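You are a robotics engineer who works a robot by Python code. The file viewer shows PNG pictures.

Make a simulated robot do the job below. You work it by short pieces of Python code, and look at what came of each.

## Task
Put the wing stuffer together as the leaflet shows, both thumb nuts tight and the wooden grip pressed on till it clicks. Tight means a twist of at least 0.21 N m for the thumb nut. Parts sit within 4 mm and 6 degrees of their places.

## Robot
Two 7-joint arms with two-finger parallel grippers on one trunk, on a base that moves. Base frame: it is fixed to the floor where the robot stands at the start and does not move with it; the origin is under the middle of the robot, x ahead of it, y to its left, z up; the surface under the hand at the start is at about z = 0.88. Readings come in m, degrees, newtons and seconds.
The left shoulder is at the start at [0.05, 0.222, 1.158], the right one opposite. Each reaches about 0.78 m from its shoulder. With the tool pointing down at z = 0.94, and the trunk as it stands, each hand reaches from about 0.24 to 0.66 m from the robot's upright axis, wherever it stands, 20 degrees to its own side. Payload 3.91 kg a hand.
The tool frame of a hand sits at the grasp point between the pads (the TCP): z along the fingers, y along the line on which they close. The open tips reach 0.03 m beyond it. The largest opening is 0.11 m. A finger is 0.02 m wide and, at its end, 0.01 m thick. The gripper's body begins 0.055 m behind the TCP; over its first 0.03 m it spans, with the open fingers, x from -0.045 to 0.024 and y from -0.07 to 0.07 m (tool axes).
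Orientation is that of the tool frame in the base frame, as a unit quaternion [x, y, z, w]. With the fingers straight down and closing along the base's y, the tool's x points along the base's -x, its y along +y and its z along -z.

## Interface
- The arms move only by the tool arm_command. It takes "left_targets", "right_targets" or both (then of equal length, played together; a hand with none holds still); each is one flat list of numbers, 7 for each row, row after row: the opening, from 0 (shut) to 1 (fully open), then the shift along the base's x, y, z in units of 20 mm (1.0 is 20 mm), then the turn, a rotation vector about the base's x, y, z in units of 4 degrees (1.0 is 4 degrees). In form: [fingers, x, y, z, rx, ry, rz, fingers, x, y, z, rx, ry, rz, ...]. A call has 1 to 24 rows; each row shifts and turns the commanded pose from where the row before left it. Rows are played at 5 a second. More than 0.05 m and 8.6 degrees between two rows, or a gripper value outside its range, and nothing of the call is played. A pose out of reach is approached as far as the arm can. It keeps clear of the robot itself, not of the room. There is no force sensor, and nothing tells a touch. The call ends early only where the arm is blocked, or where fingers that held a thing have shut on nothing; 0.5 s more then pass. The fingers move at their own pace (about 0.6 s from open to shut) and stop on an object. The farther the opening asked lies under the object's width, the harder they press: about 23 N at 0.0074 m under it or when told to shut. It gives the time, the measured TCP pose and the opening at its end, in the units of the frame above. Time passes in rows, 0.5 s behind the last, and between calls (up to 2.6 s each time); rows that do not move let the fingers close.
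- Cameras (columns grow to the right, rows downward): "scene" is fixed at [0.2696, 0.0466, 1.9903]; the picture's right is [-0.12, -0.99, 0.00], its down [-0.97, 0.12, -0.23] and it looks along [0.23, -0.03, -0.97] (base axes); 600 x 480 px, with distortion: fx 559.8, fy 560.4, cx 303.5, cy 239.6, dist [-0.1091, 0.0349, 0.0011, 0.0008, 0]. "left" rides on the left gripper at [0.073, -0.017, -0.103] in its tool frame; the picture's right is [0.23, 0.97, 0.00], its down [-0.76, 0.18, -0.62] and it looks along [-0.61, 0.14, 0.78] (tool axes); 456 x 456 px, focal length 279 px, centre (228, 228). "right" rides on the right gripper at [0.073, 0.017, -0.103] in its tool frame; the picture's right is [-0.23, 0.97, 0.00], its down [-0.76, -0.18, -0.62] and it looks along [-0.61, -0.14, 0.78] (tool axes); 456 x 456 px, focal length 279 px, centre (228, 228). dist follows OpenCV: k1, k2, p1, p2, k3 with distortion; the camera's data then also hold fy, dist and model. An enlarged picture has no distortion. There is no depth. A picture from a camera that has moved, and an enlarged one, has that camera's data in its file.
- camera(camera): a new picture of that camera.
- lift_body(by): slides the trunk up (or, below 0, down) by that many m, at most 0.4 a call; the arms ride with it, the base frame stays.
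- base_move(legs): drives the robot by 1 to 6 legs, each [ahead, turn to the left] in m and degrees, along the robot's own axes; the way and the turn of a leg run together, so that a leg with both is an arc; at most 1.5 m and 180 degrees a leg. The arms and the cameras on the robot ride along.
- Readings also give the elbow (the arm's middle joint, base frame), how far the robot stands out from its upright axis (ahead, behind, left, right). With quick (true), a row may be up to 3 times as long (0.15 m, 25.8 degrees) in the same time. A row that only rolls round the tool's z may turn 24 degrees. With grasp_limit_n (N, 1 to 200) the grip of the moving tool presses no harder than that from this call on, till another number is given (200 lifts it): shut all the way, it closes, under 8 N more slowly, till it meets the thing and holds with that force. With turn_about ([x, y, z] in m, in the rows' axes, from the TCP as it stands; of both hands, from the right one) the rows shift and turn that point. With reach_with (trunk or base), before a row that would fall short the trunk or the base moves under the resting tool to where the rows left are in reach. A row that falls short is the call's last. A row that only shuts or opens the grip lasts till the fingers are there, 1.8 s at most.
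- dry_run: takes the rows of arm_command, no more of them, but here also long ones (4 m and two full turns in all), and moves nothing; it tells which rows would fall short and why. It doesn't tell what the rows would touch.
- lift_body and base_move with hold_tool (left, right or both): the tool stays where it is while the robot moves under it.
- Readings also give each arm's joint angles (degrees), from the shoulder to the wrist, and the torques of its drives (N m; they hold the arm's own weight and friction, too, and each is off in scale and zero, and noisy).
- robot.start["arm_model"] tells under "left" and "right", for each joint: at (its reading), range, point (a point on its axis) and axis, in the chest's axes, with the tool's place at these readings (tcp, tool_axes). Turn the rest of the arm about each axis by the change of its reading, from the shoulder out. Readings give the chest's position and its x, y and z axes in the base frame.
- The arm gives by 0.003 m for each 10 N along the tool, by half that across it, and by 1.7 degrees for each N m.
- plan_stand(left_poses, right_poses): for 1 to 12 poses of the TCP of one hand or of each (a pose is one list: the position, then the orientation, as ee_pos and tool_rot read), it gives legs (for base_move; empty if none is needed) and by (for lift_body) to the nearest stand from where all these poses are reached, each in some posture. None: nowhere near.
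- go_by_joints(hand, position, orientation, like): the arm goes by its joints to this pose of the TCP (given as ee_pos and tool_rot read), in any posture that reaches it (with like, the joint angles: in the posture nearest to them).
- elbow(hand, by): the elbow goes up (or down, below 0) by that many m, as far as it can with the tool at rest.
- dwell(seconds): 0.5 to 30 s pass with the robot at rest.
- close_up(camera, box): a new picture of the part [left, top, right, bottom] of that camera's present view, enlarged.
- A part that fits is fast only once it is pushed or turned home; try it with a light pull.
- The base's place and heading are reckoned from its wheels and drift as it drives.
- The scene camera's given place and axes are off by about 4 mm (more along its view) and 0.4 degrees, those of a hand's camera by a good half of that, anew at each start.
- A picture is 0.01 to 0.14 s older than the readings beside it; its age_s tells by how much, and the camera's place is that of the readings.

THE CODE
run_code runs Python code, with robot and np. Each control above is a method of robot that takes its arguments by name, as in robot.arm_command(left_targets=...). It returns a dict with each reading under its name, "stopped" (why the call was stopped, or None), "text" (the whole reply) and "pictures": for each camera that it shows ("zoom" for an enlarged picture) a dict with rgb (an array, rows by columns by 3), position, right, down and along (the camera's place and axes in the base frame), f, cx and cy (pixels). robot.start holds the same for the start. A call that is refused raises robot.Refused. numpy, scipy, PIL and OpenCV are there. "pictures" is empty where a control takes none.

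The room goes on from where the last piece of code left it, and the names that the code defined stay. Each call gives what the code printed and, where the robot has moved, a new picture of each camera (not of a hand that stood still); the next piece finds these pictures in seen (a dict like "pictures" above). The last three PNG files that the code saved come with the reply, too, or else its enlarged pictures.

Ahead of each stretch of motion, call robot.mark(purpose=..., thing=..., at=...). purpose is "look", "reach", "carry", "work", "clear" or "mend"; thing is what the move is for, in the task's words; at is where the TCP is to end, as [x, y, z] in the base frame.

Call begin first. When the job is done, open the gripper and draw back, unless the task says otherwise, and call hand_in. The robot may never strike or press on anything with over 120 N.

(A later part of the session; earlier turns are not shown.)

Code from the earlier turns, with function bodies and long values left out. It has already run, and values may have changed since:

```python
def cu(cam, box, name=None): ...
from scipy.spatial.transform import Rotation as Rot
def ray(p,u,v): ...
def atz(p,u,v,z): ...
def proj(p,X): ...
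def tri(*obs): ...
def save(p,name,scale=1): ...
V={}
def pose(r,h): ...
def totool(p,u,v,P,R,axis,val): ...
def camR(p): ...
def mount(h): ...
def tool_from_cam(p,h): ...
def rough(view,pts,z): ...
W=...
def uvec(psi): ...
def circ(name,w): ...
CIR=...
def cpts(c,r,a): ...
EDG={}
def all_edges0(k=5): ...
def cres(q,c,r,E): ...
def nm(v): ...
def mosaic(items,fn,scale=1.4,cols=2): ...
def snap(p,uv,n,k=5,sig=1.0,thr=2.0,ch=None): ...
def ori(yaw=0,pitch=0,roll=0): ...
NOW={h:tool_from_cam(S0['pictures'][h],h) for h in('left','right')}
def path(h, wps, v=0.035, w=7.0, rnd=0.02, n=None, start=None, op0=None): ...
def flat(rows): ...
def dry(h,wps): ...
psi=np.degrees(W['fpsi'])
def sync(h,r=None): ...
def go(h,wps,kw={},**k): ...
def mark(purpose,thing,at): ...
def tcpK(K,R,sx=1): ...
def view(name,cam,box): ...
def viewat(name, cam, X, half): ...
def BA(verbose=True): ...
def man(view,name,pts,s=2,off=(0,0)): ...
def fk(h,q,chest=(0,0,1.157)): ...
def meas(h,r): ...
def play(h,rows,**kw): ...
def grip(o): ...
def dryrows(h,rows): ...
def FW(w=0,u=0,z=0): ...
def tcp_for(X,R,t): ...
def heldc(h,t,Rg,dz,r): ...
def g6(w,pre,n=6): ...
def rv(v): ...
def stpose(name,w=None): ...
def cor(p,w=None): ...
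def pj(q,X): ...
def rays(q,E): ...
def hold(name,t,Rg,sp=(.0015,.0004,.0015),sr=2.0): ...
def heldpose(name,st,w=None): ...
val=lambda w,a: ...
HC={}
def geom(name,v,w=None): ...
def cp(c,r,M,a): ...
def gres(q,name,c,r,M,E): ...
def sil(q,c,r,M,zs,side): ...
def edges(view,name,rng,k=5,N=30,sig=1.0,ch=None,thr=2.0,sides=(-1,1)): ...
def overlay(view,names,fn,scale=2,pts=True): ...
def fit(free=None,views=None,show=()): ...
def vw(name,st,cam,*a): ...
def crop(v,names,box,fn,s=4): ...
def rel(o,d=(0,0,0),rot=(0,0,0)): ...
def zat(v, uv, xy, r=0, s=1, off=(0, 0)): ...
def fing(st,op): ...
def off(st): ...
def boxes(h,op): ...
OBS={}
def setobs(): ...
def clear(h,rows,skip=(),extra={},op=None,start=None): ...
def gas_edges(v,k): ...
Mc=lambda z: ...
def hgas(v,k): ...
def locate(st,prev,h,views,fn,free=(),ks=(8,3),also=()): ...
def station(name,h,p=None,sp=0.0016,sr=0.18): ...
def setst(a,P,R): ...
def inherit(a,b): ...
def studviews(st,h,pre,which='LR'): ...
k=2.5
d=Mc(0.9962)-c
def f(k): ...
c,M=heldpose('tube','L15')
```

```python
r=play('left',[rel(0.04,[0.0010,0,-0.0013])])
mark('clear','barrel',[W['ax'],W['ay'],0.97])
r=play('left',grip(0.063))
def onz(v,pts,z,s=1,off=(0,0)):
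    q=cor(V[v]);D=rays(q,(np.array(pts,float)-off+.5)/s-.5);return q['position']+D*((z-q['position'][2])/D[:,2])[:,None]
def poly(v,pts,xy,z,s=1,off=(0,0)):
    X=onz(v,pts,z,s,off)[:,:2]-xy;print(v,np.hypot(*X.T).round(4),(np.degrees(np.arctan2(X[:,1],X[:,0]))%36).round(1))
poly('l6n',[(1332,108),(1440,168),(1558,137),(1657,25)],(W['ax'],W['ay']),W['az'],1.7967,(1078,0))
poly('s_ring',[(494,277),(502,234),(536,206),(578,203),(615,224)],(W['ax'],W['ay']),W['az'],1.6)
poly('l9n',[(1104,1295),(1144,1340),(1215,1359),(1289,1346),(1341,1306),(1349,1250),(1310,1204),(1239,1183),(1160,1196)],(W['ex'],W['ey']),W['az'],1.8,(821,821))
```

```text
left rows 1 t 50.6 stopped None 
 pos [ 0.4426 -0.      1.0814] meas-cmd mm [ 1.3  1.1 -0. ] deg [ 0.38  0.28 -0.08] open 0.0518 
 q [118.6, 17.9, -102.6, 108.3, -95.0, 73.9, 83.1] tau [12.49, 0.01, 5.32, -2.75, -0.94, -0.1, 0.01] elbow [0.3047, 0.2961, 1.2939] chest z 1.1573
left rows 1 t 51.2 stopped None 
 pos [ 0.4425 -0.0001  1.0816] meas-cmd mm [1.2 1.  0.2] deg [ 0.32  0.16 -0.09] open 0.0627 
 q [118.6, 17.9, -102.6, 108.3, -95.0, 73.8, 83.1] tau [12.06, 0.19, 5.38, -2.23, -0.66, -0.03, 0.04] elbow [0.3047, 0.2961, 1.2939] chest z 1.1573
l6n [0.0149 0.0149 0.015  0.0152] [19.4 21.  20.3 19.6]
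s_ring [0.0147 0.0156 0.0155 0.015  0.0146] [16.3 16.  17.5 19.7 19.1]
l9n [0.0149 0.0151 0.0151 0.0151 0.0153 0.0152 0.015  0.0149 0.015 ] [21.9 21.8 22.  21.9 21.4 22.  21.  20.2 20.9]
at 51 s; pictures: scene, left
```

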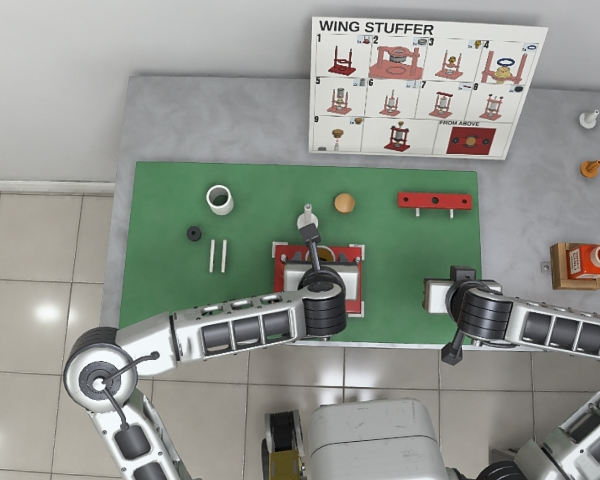

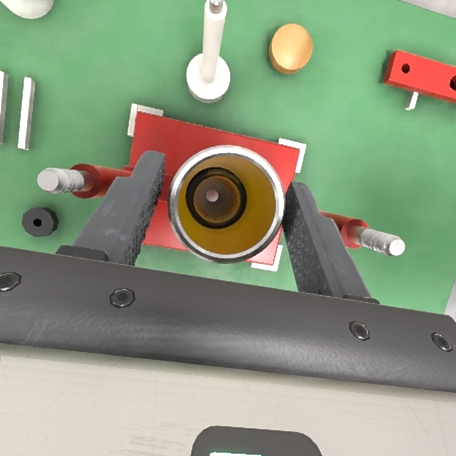

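```python
RA=ori(236,0);P=NOW['left'][0]
rows=path('left',[(P+[-0.008,0.001,0.085],None,None),(P+[0.035,0.115,0.075],ori(psi,16,210),0.052),([W['ax'],W['ay'],0.975],RA,0.046)],v=0.032,w=7.5,rnd=0.015)
print(len(rows));OBS['barrel']=(FW()[:2],.99,1.08,.026);clear('left',rows);dryrows('left',rows)
r=play('left',rows)
station('L16','left');vw('sl16','L16','scene',FW(0,0,1.05),0.06);vw('l16','L16','left',[W['ax'],W['ay'],0.9],0.03)
W.update(tx=W['mx'],ty=W['my'],tz=0.9957+W['HbL']);CIR.update(T_i=('t','tz','bri'),T_o=('t','tz','bro'))
mosaic([('l16',['nutA']),('sl16',['T_i','T_o','M_i','studL','studR'])],'a.png',1.6)
```

```text
17
clearance mm: {'postL': (8, 'f-', 0), 'postR': (7, 'f+', 1), 'studL': (11, 'f-', 0), 'studR': (10, 'f+', 2), 'barrel': (5, 'f-', 1), 'holder': (22, 'f+', 16), 'nutA': (37, 'f-', 16)}
dry: every row is in reach
left rows 17 t 55.1 stopped None 
 pos [0.5674 0.2335 0.9742] meas-cmd mm [-0.6  0.3 -0.8] deg [0.15 0.3  0.  ] open 0.0457 
 q [100.9, 30.8, -109.6, 63.4, -75.2, 82.3, 86.0] tau [16.14, -0.87, 4.55, -1.62, -0.27, -0.04, -0.03] elbow [0.3098, 0.3598, 1.2025] chest z 1.1568
at 55 s; pictures: scene, left, a.png
```

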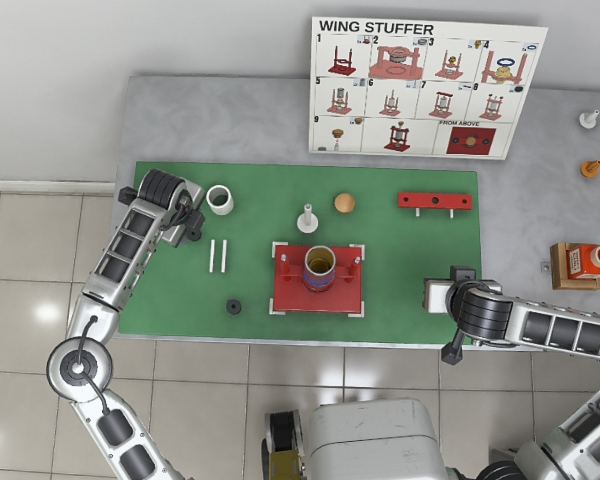

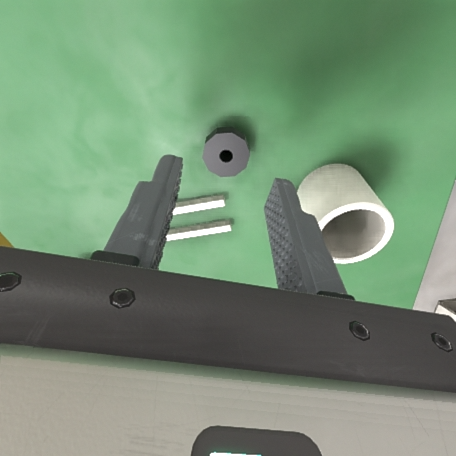

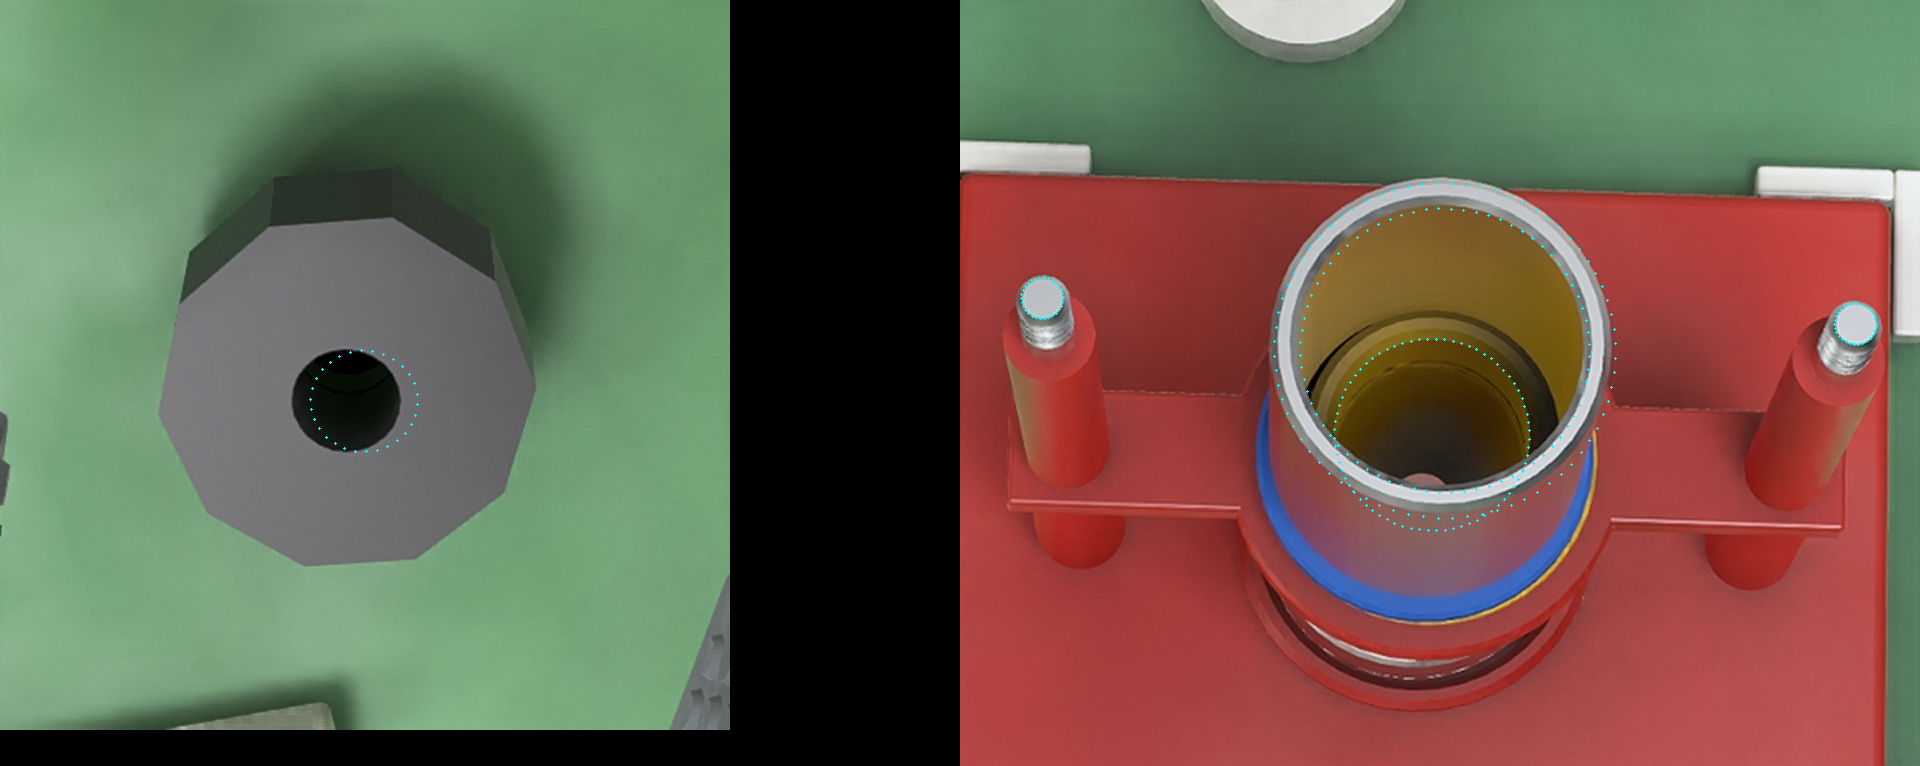

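```python
for k in(6,3): edges('sl16','T_o',(-100,100),k);edges('sl16','T_i',(0,350),k);fit(['tx','ty'],['sl16'],None if k>3 else ['tx','ty'])
print('rod shoulder, tip',zat('l5',(443,765),(W['px'],W['py']),0.0065,2),zat('l5',(437,805),(W['px'],W['py']),0,2),zat('l5',(468,766),(W['px'],W['py']),0,2),zat('l5',(419,764),(W['px'],W['py']),0,2),zat('l5',(453,795),(W['px'],W['py']),0,2),zat('l5',(424,795),(W['px'],W['py']),0,2),W['pzt'],W['pz'],W['pz0'])
Rp=ori(psi+90,15,180)
Kp=np.array([W['px'],W['py'],0.988]);Pp=Kp-Rp.apply([-0.004,0,0.03])
rows=path('right',[([0.525,-0.15,1.095],ori(psi+40,12,-105),0.04),(Pp+[0,0,0.055],Rp,0.036)],v=0.032,w=7.5,rnd=0.05)
print(len(rows));clear('right',rows);dryrows('right',rows)
dry('right',[(Pp+[0,0,.055],Rp),(Pp,None),(Pp+[0,0,0.2],None),(Pp+[-0.114,0,0.21],None)])
```

```text
tx=0.4475(0.1) ty=-0.0017(0.1)
{('sl16', 'T_i'): 1.3}
rod shoulder, tip (np.float64(1.0163), np.float64(0.0001)) (np.float64(1.0262), np.float64(0.0002)) (np.float64(1.0147), np.float64(0.0068)) (np.float64(1.0162), np.float64(0.0063)) (np.float64(1.023), np.float64(0.004)) (np.float64(1.0242), np.float64(0.0037)) 1.0276322009383412 0.9072299013811527 0.8928335038848006
16
clearance mm: {'rod': (17, 'f-', 15)}
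dry: every row is in reach
right every row is in reach
at 55 s; pictures: scene
```

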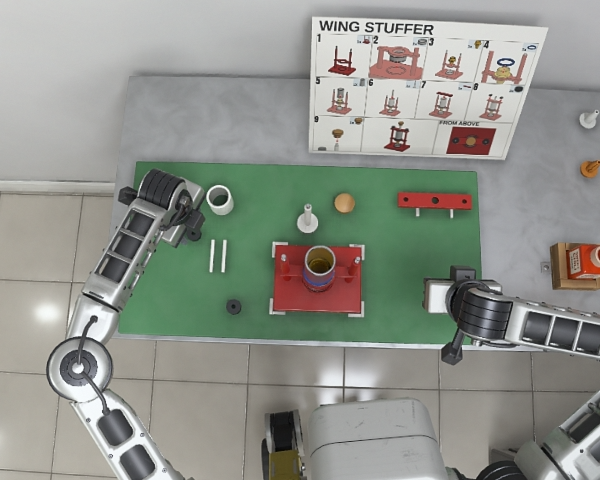

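```python
mark('reach','plunger',Pp)
r=play('right',rows)
W.update(pzs=1.0162)
station('R5','right');vw('r5','R5','right',[W['px'],W['py'],0.98],0.04);vw('r5w','R5','right',[0,0,456,456])
mosaic([('r5',['disc','psh','ptip']),('r5w',['T_i','studL','knob'])],'a.png',2)
```

```text
right rows 16 t 58.7 stopped None 
 pos [0.5608 0.0005 1.0704] meas-cmd mm [ 0.6  0.9 -2.7] deg [-0.03 -0.05  0.16] open 0.0367 
 q [101.9, 7.6, -92.1, 53.7, -71.6, 84.3, -34.6] tau [14.71, 1.31, 5.67, -0.92, 0.26, -0.41, 0.01] elbow [0.3385, -0.2405, 1.2178] chest z 1.1573
at 59 s; pictures: scene, right, a.png
```

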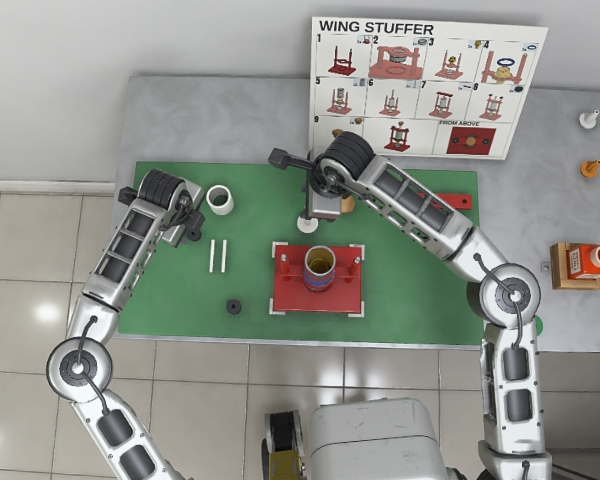

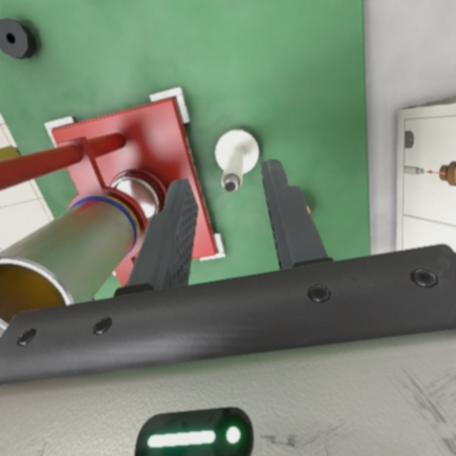

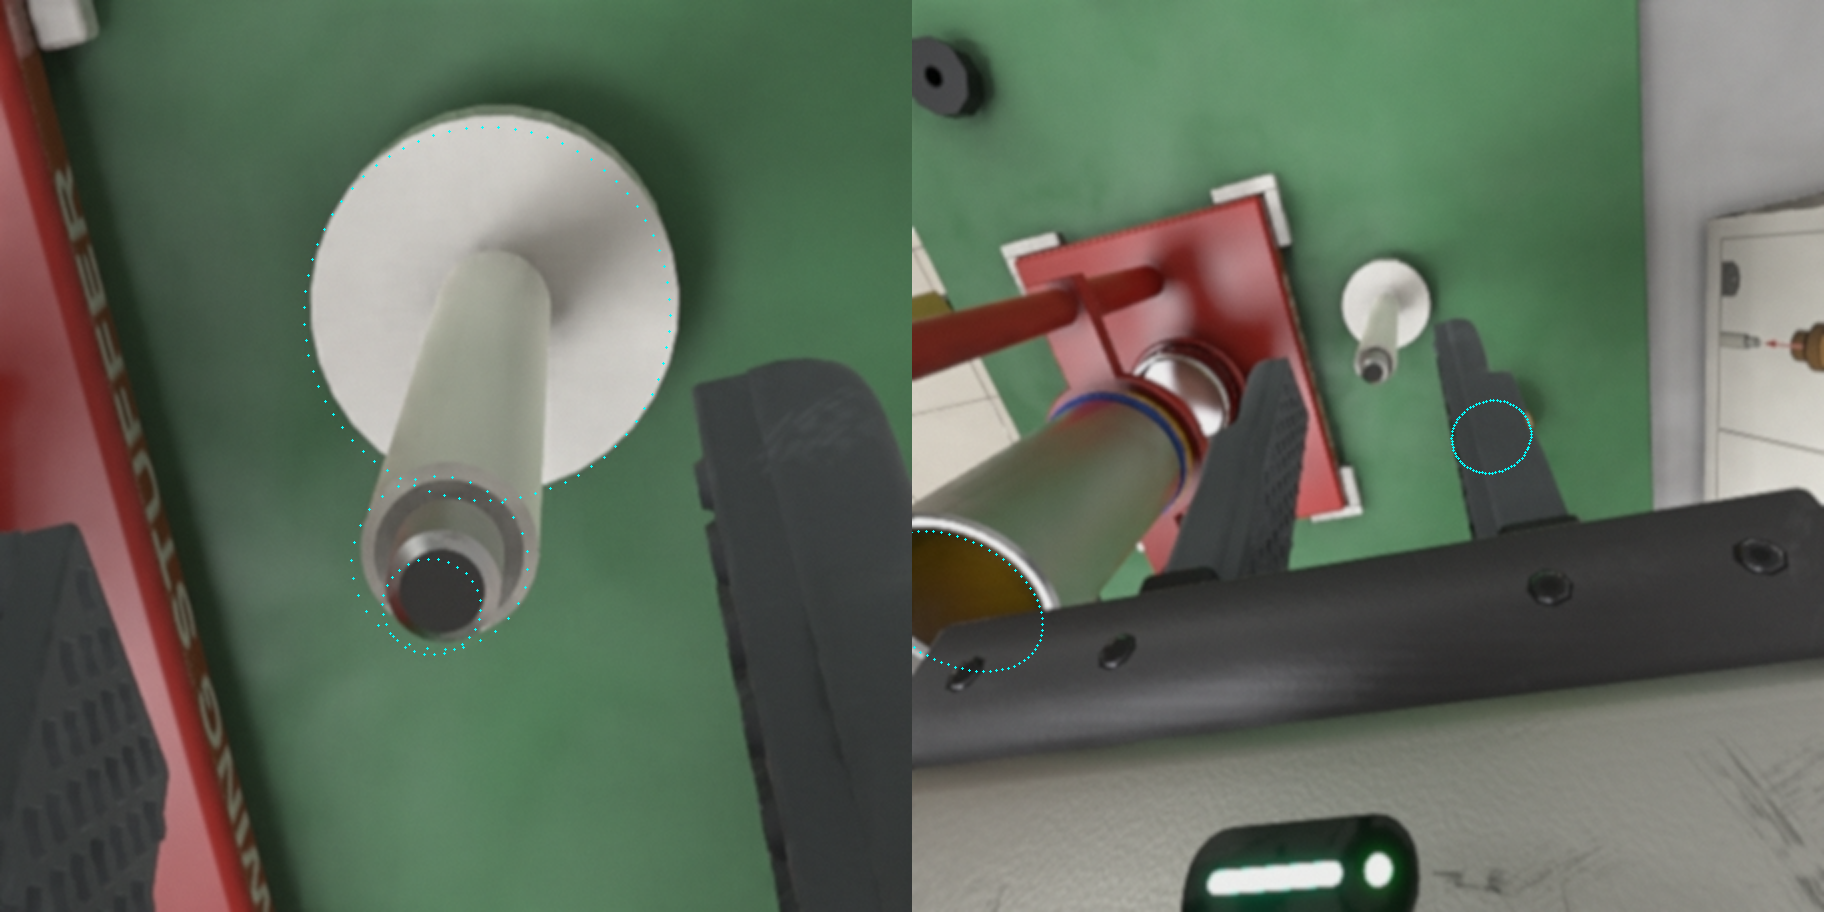

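```python
man('r5','disc',[(310,300),(494,115),(679,300),(365,168),(626,169),(360,432),(625,432)]);man('r5','|psh',[(420,355),(385,460),(549,350),(543,470)])
man('r5','ptip',[(399,592),(442,549),(486,591),(443,634)]);man('r5','psh',[(362,550),(450,461),(540,550),(387,487),(515,490)])
vw('r5n','R5','right',[0,0,80,80]);vw('r5b','R5','right',[0,120,220,340])
W['prt2']=0.003;CIR['ptip2']=('p','pzt','prt2');EDG[('r5','ptip2')]=EDG.pop(('r5','ptip'))
fit(['st_R5_*'],['R5'],None)
for k in(9,4):
    edges('r5n','nutB',(0,350),k);edges('r5','disc',(45,315),3);edges('r5b','|postL',(-0.08,-0.04),k/2+1);fit(['st_R5_*','prt2','prs'],['R5'],None if k>4 else ['prt2','prs'])
o=off('R5');print(o,np.degrees((Rot.from_matrix(stpose('R5')[1])*Rp.inv()).as_rotvec()))
r=go('right',[(Pp+o,None,0.03)],v=0.016)
def f(k): edges('r6','disc',(75,285),k);edges('r6','|psh',(-0.09,-0.02),k)
locate('R6','R5','right',{'r6':('right',[W['px'],W['py'],0.975],0.04)},f)
P,R=stpose('R6');print('true-wanted',P-Pp)
overlay('r6',['disc','psh','ptip2',fing('R6',r['right_opening'])],'a.png')
```

```text
prs=0.0065(0.0) prt2=0.0030(0.1)
st_R5_ [-1.1 -0.6  0.1] [-0.09  0.07 -0.1 ] sd [0.1 0.1 0.2]
{}
[ 0.0003 -0.0001  0.0021] [-0.1292 -0.0203  0.0959]
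right rows 5 t 60.0 stopped None 
 pos [ 0.5597 -0.0013  1.0195] meas-cmd mm [-0.6 -0.9 -0.7] deg [-0.03 -0.07  0.22] open 0.0309 
 q [97.2, 9.3, -94.0, 57.4, -74.2, 79.0, -33.9] tau [15.0, 0.93, 5.91, -0.85, 0.28, -0.38, 0.07] elbow [0.3446, -0.2535, 1.1964] chest z 1.1573

st_R6_ [ 0.8 -0.5  0.8] [-0.2  0.1 -0. ] sd [0.2 0.3 1. ]
{}
true-wanted [ 0.0002 -0.001   0.0016]
at 60 s; pictures: scene, right, a.png
```

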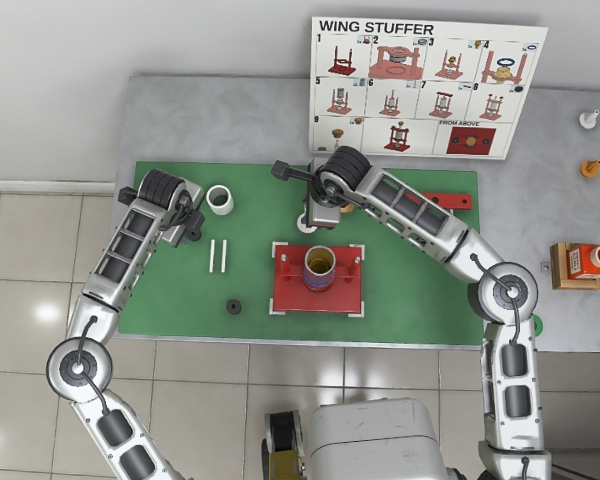

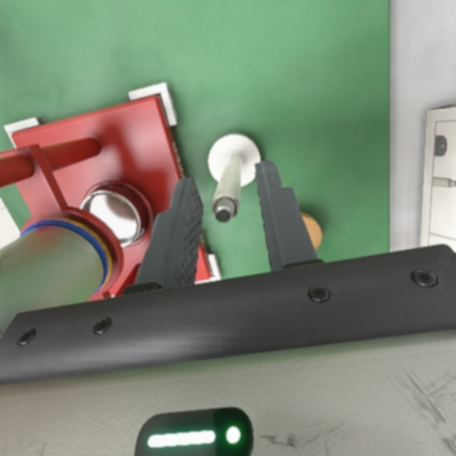

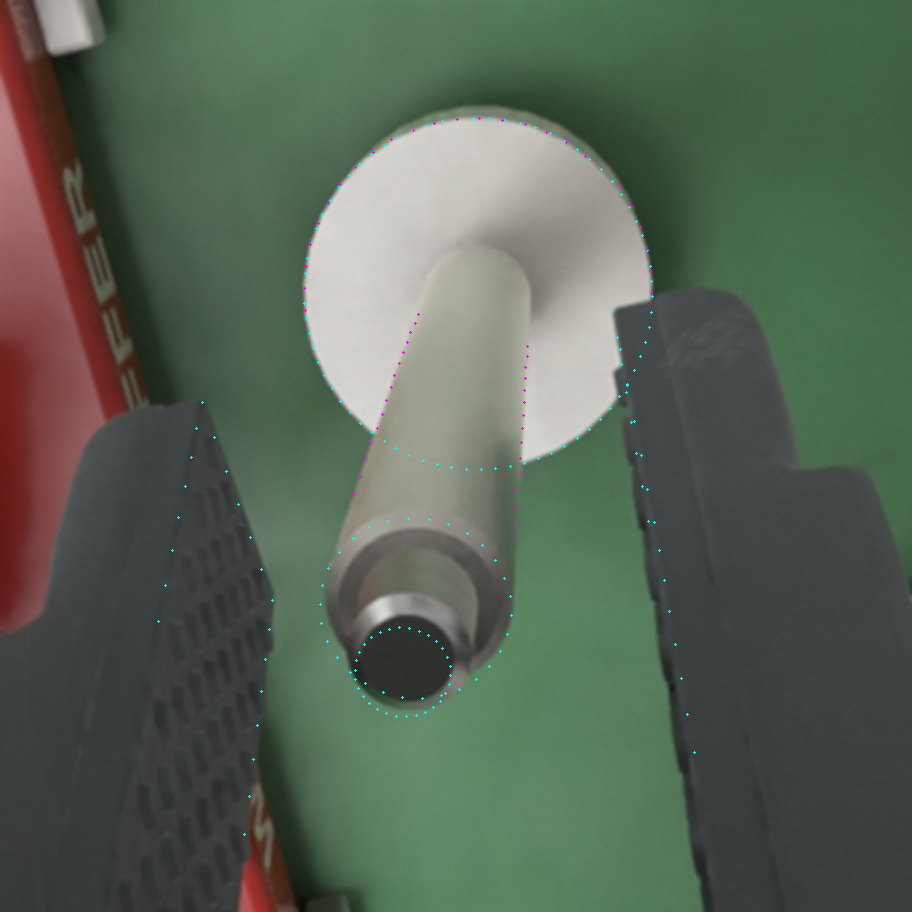

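```python
r=play('right',grip(0.0))
assert 0.009<r['right_opening']<0.015
P,R=stpose('R6');PL0=np.array([W['px'],W['py'],W['pz0']]);pl_t=R.T@(PL0-P);oP=NOW['right'][0]-PL0
Tc=lambda z:np.array([W['tx'],W['ty'],z])
mark('carry','plunger',Tc(1.011)+oP)
rows=path('right',[(PL0+oP+[-0.002,0,0.05],None,None),(FW(0.075,0.015,1.108)+oP,None,None),(Tc(1.108)+oP,None,None),(Tc(1.090)+oP,None,None)],v=0.028,rnd=0.02)
cc=pl_t+Rp.inv().apply([0,0,.007]);clear('right',rows,skip=['rod'],extra={'disc':(cc-[.022,.021,.009],cc+[.022,.021,.009])},op=0.013);dryrows('right',rows)
r=play('right',rows)
station('R7','right');inherit('R7','R6');hold('pl',pl_t*[1,0,1],Rp,sp=(.003,.001,.0015))
z0=W['pz0'];HC.update(Hp_d=('pl',W['pz']-z0,'pr'),Hp_d0=('pl',0.,'pr'),Hp_s=('pl',W['pzs']-z0,'prs'),Hp_t=('pl',W['pzt']-z0,'prt2'))
vw('r7','R7','right',[175,115,295,235]);vw('r7w','R7','right',[60,0,400,340]);vw('s7','R7','scene',FW(0,0,1.08),0.07)
mosaic([('r7',['Hp_d','Hp_s','Hp_t','T_i','T_o']),('r7w',['studL','studR','nutB','knob']),('s7',['Hp_d','T_o'])],'a.png',1.6)
```

```text
right rows 1 t 60.6 stopped None 
 pos [ 0.5598 -0.0015  1.0196] meas-cmd mm [-0.6 -1.  -0.6] deg [-0.03 -0.09  0.21] open 0.0119 
 q [97.2, 9.3, -94.0, 57.4, -74.3, 79.0, -33.9] tau [14.92, 0.56, 5.8, -1.18, 0.35, -0.29, 0.05] elbow [0.3446, -0.2535, 1.1964] chest z 1.1573
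clearance mm: {'postL': (31, 'disc', 12), 'postR': (35, 'disc', 12), 'studL': (27, 'disc', 10), 'studR': (34, 'disc', 12), 'barrel': (4, 'disc', 12), 'knob': (34, 'disc', 0)}
dry: every row is in reach
right rows 13 t 63.6 stopped None 
 pos [ 0.4454 -0.0051  1.2167] meas-cmd mm [-1.8  0.6 -0.7] deg [0.03 0.04 0.13] open 0.0119 
 q [118.2, 16.7, -84.1, 75.6, -61.7, 95.0, -15.8] tau [12.12, 0.6, 6.14, -2.59, 0.24, -0.36, 0.0] elbow [0.3067, -0.2893, 1.2968] chest z 1.1581
at 64 s; pictures: scene, right, a.png
```

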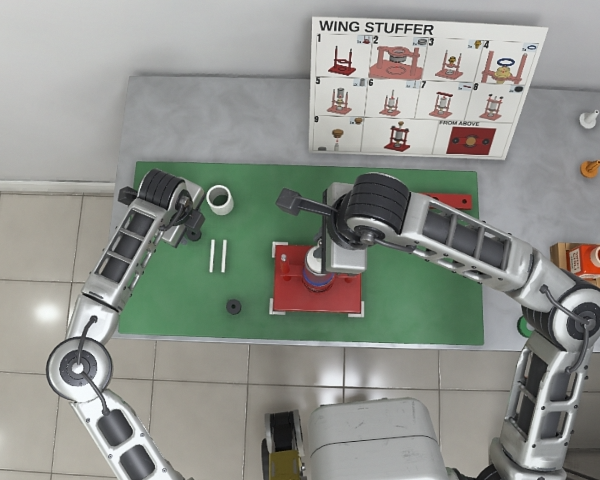

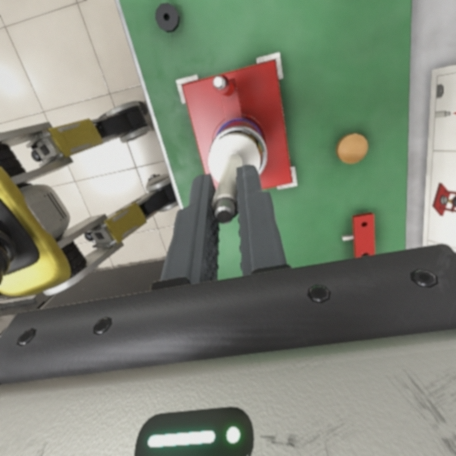

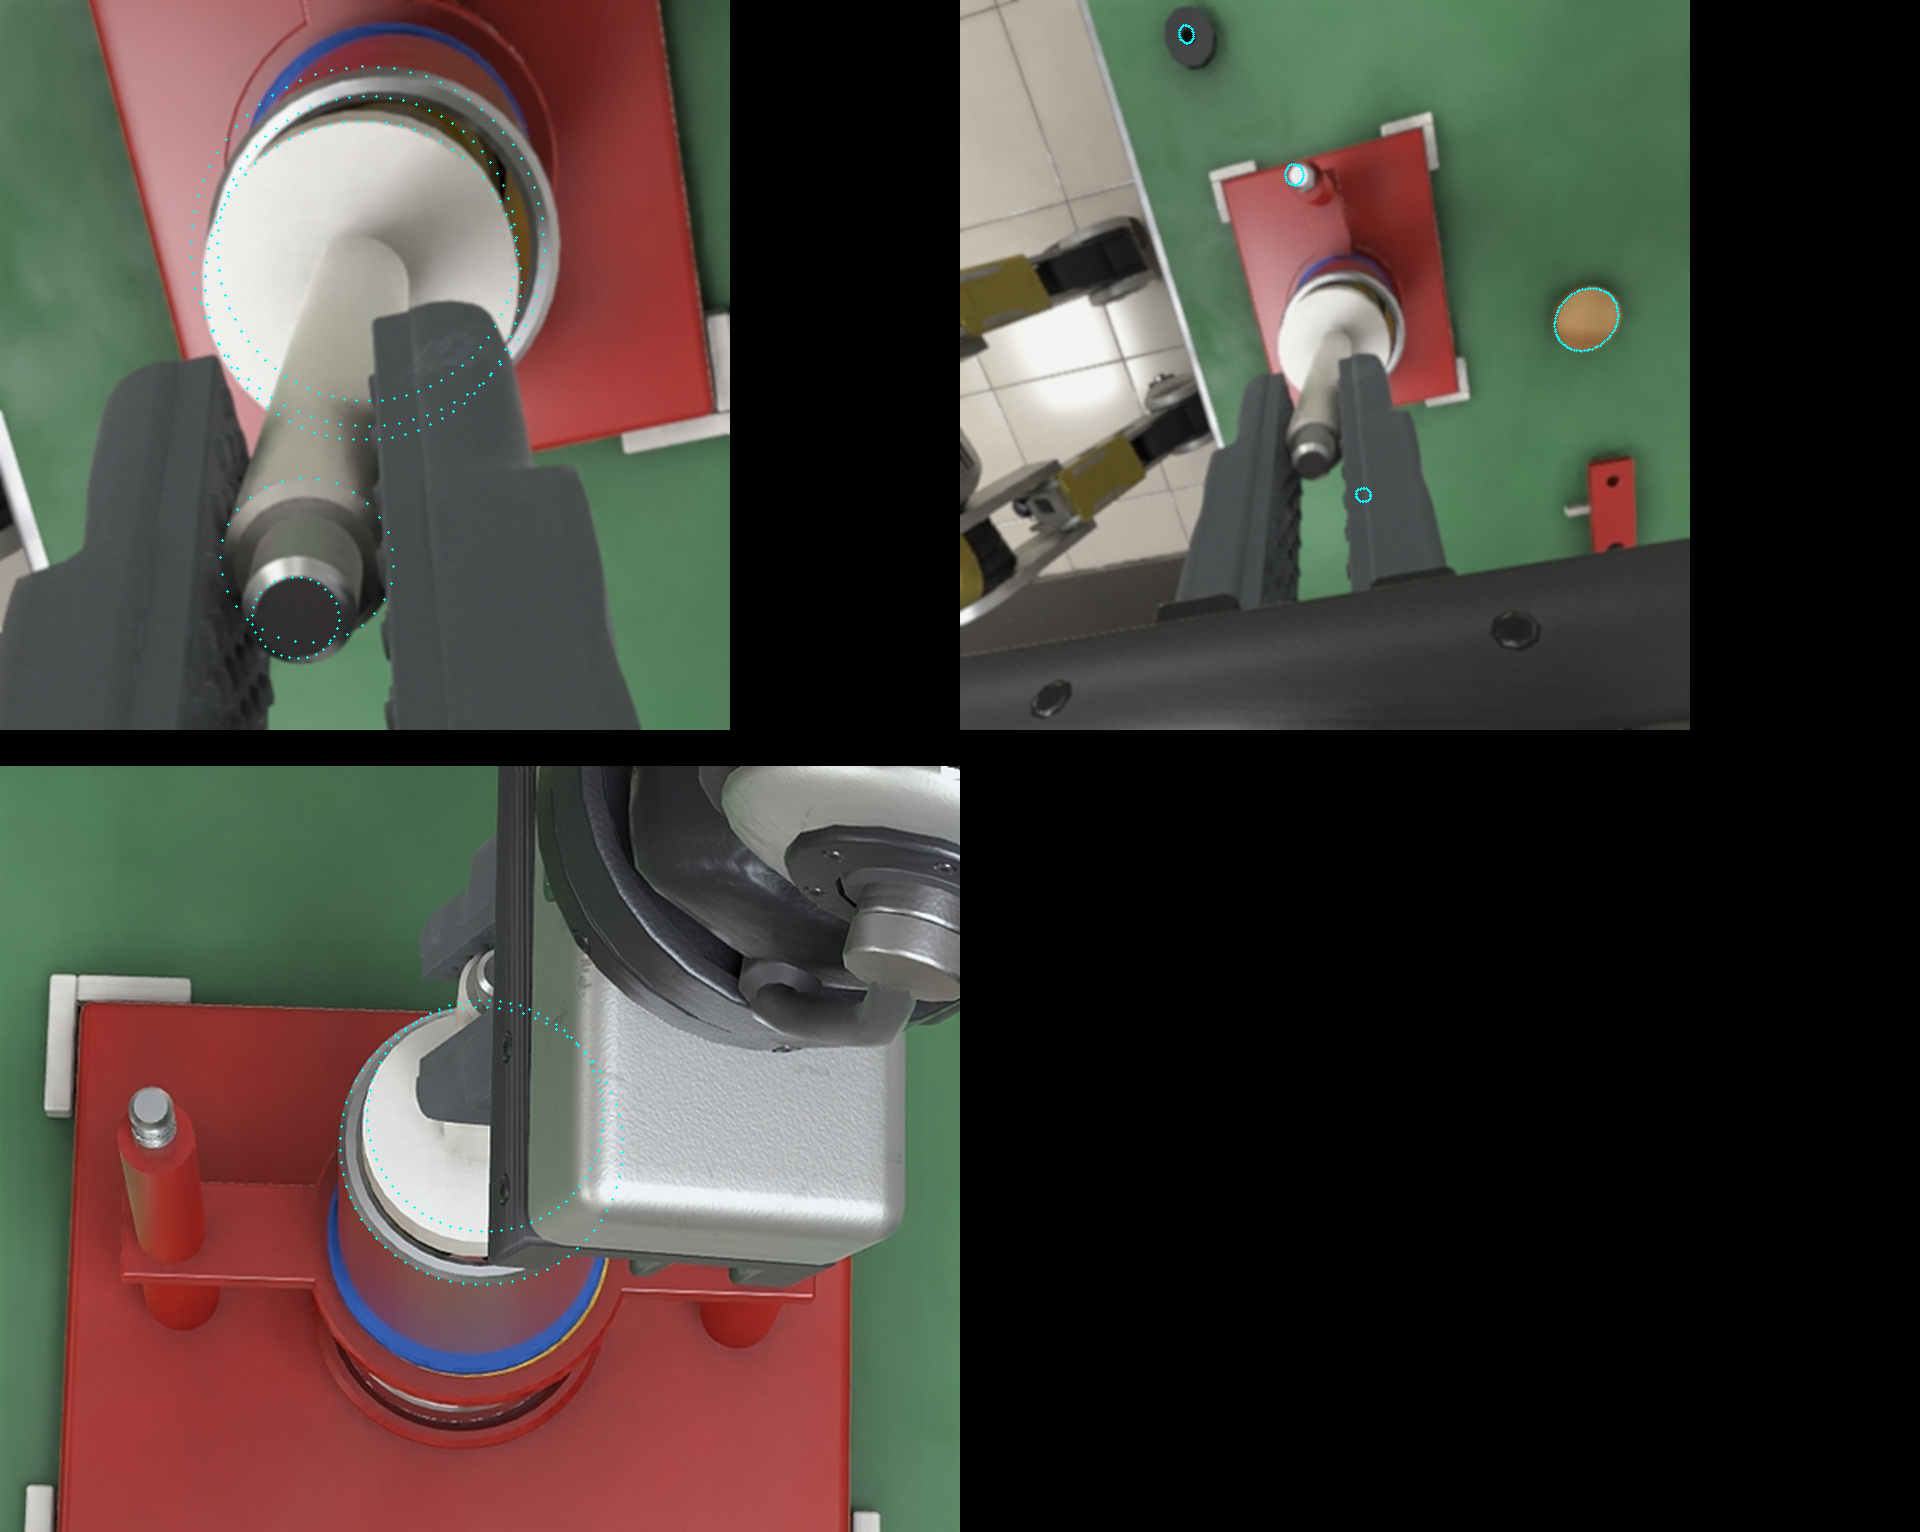

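```python
vw('r7s','R7','right',[185,45,265,125]);vw('r7n','R7','right',[130,0,210,80]);vw('r7k','R7','right',[310,110,390,190])
man('r7','T_o',[(250,135),(310,87),(385,69),(460,88),(520,137),(555,205),(558,265),(535,330)],1.6)
edges('r7','Hp_d',(85,290),3);edges('r7','Hp_t',(110,250),4)
fit(['st_R7_*','h_pl*'],['R7'],None)
for k in(7,4,2.5):
    edges('r7s','studL',(0,350),k,thr=6);edges('r7n','nutB',(0,350),k);edges('r7k','knob',(0,350),k);edges('r7','T_o',(60,220),min(k,3));edges('r7','|Hp_s',(-0.1,-0.05),3,12)
    if k<7: edges('s7','Hp_d',(30,100),k,12)
    fit(['st_R7_*','h_pl*'],['R7'],None if k>3 else ())
c,M=heldpose('pl','R7');print(c,M[:,2],Tc(W['tz']))
mosaic([nm('r7'),nm('r7s'),nm('s7')],'a.png',1.5)
```

```text
h_pl [-27.7  -0.2 123.6] [ 0.01  0.21 -0.  ] sd [0.1 0.1 0.5]
st_R7_ [-1.2 -1.3  0.4] [-0.18 -0.05 -0.06] sd [0.1 0.1 0.1]
{('r7', 'T_o'): 1.4, ('r7', '|Hp_s'): 2.0}
[ 0.4459 -0.0006  1.0902] [0.0027 0.0012 1.    ] [ 0.4475 -0.0017  1.0791]
at 64 s; pictures: a.png
```

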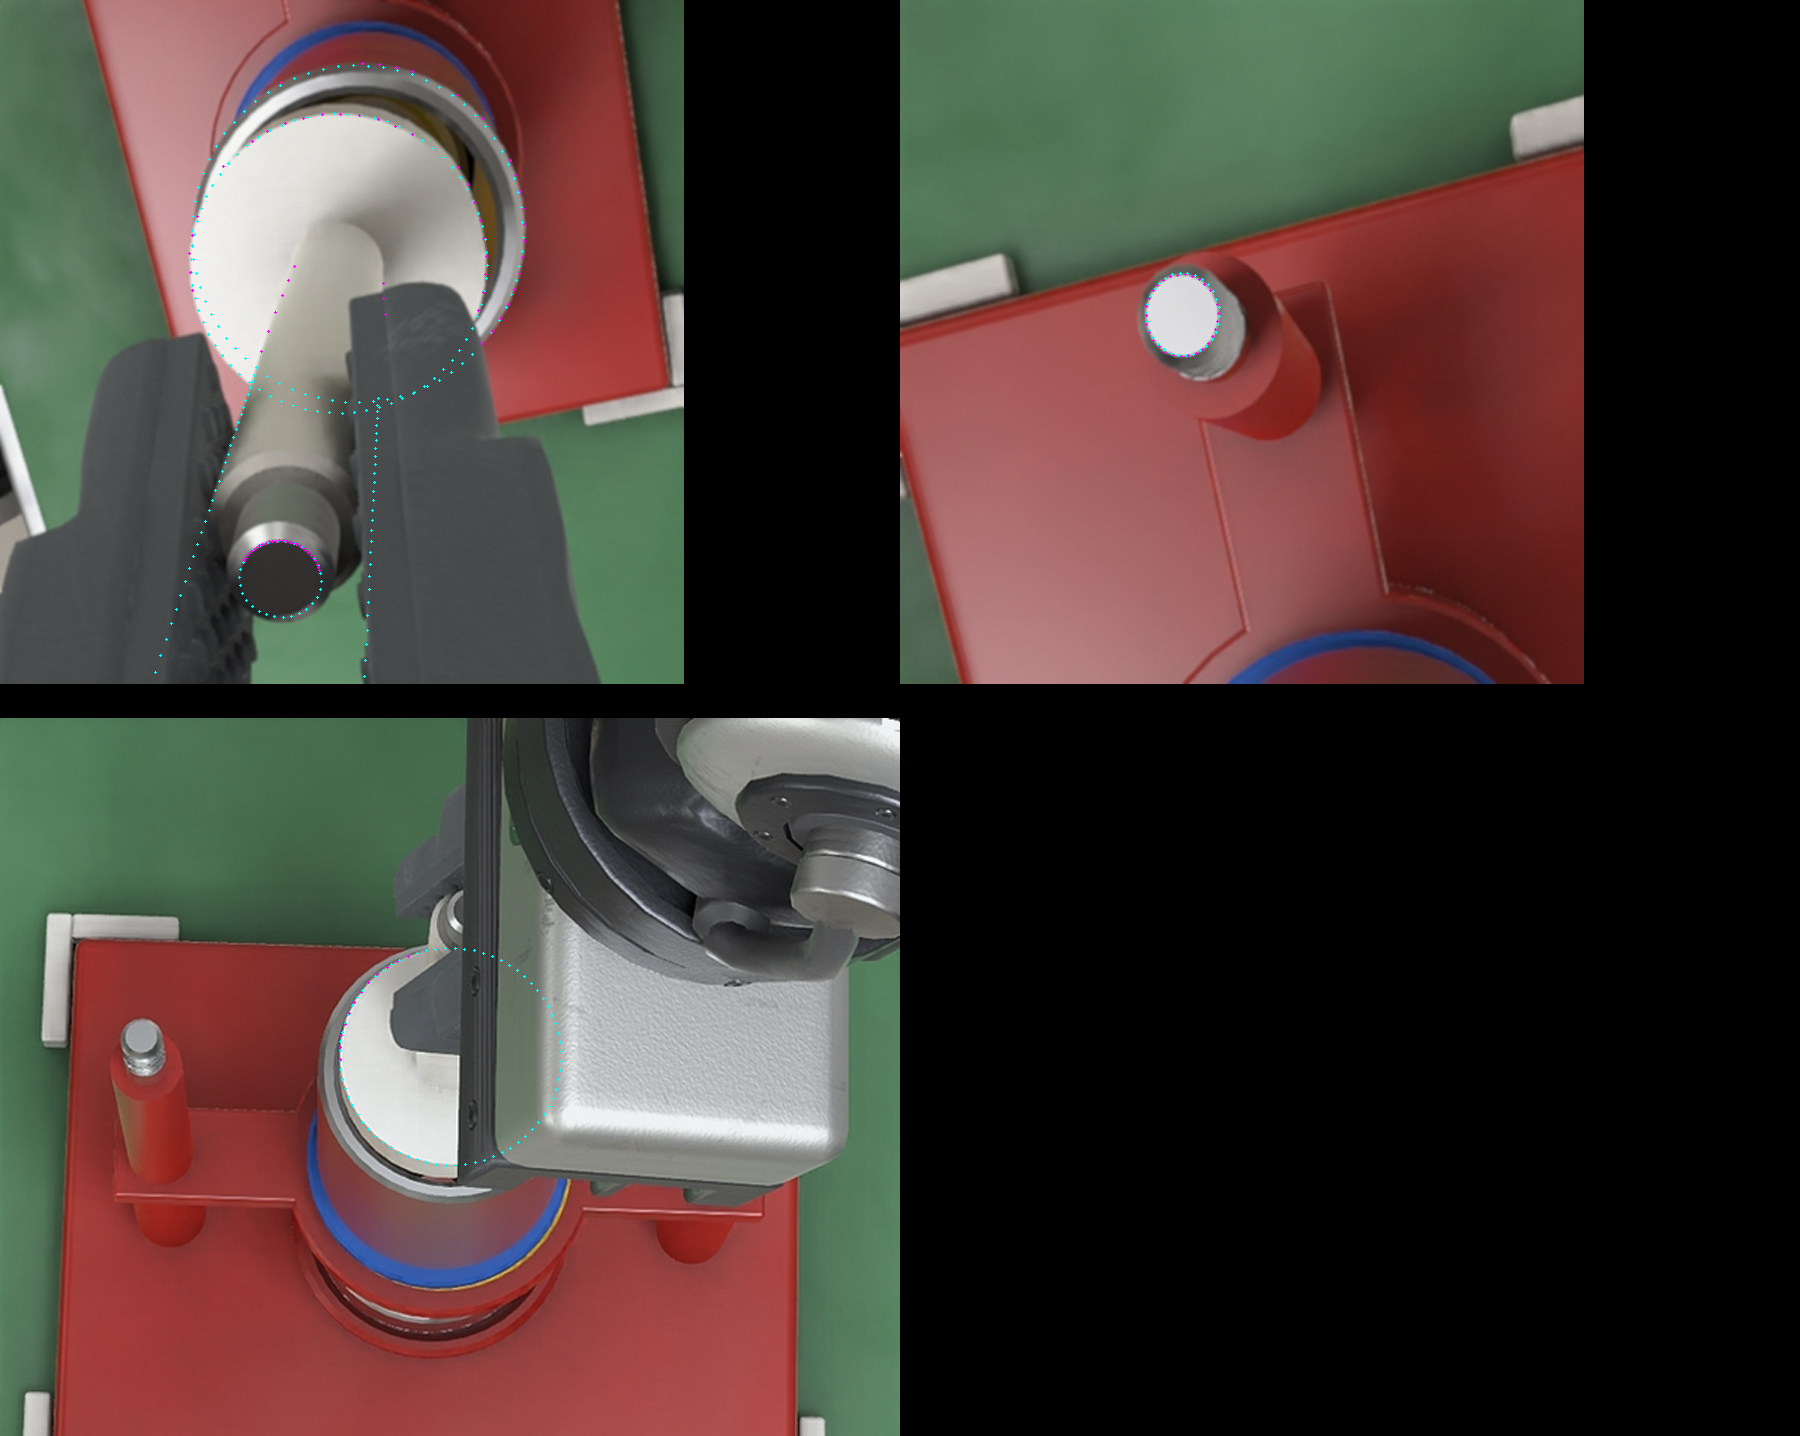

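```python
EDG.pop(('r7','|Hp_s'))
d=Tc(1.083)-c
r=play('right',[rel(0,[d[0]*.7,d[1]*.7,d[2]*.45]),rel(0,[d[0]*.3,d[1]*.3,d[2]*.55])])
def Rloc(st,prev,ks=(10,6,3)):
    p=st.lower()
    def f(k):
        edges(p+'s','studL',(0,350),k,thr=12);edges(p+'n','nutB',(0,350),k);edges(p+'k','knob',(0,350),k)
        if k<7: edges(p,'T_o',(80,220),min(k,3))
    locate(st,prev,'right',{p:('right',Tc(1.08),0.045),p+'s':('right',FW(0,.06,1.108),0.024),p+'n':('right',[W['ex'],W['ey'],W['az']],0.05),p+'k':('right',[W['kx'],W['ky'],W['kz']],0.055)},f,ks=ks)
Rloc('R8','R7')
c,M=heldpose('pl','R8');print(c,M[:,2],Tc(W['tz']))
vw('s8','R8','scene',FW(0,0,1.08),0.06)
mosaic([('r8',['Hp_d','T_o','T_i']),nm('r8s'),('s8',['Hp_d'])],'a.png',1.1,3)
```

```text
right rows 2 t 64.3 stopped None 
 pos [ 0.4465 -0.0064  1.2107] meas-cmd mm [-2.3  0.4  0.6] deg [-0.04  0.02  0.21] open 0.0119 
 q [117.6, 17.2, -84.4, 76.5, -62.2, 94.3, -15.8] tau [12.29, 0.69, 6.12, -2.2, 0.23, -0.47, 0.0] elbow [0.3068, -0.289, 1.292] chest z 1.1581

st_R8_ [ 0.  -0.5  0.4] [-0.14 -0.09 -0.06] sd [0.1 0.1 0.1]
{('r8', 'T_o'): 1.7}
[ 0.4471 -0.0018  1.084 ] [0.0017 0.0024 1.    ] [ 0.4475 -0.0017  1.0791]
at 64 s; pictures: scene, right, a.png
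```

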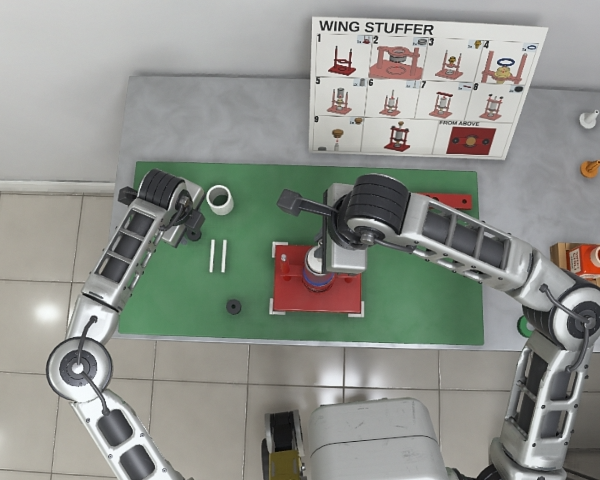

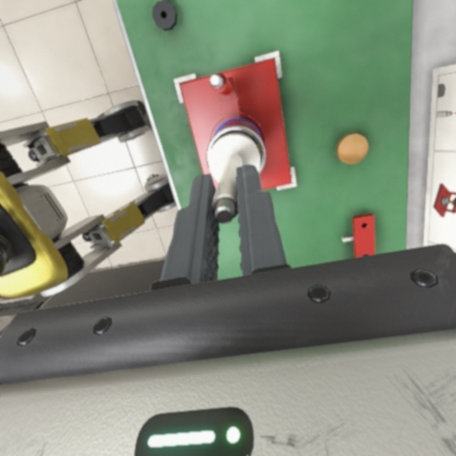

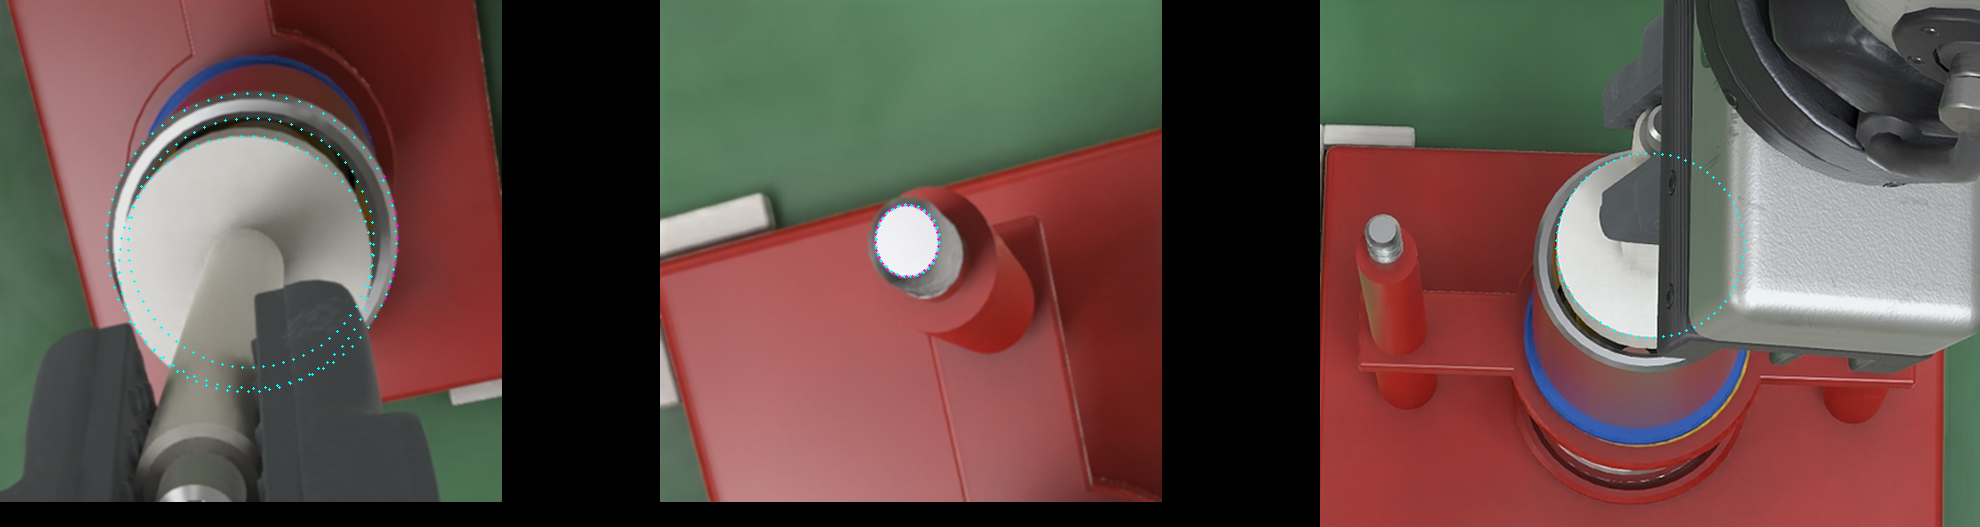

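```python
d=np.array([0.4471,-0.0018,1.014])-c
r=play('right',[rel(0,[0,0,-0.005]),rel(0,[0,0,-0.007]),rel(0,[0,0,-0.011]),rel(0,[0,0,-0.014]),rel(0,[0,0,-0.014]),rel(0,[0,0,-0.012]),rel(0,[0,0,d[2]+0.063])])
station('R9','right');inherit('R9','R8')
vw('r9','R9','right',Tc(1.08),0.045);vw('r9s','R9','right',FW(0,.06,1.08),0.024);vw('r9k','R9','right',[W['kx'],W['ky'],W['kz']],0.045);vw('s9','R9','scene',FW(0,0,1.08),0.06)
mosaic([('r9',['Hp_d','T_o','T_i','Hp_t']),('r9s',['postL','studL']),('r9k',['knob']),('s9',['T_o','Hp_s'])],'a.png',1.5)
```

```text
right rows 7 t 66.2 stopped None 
 pos [ 0.4479 -0.0066  1.1407] meas-cmd mm [-0.9  0.2  0.5] deg [ 0.11 -0.04  0.19] open 0.0119 
 q [112.0, 20.9, -88.5, 86.1, -66.2, 85.7, -13.6] tau [12.4, 1.42, 6.62, -2.09, 0.1, -0.25, 0.03] elbow [0.3136, -0.3094, 1.2684] chest z 1.1579
at 66 s; pictures: scene, right, a.png
```

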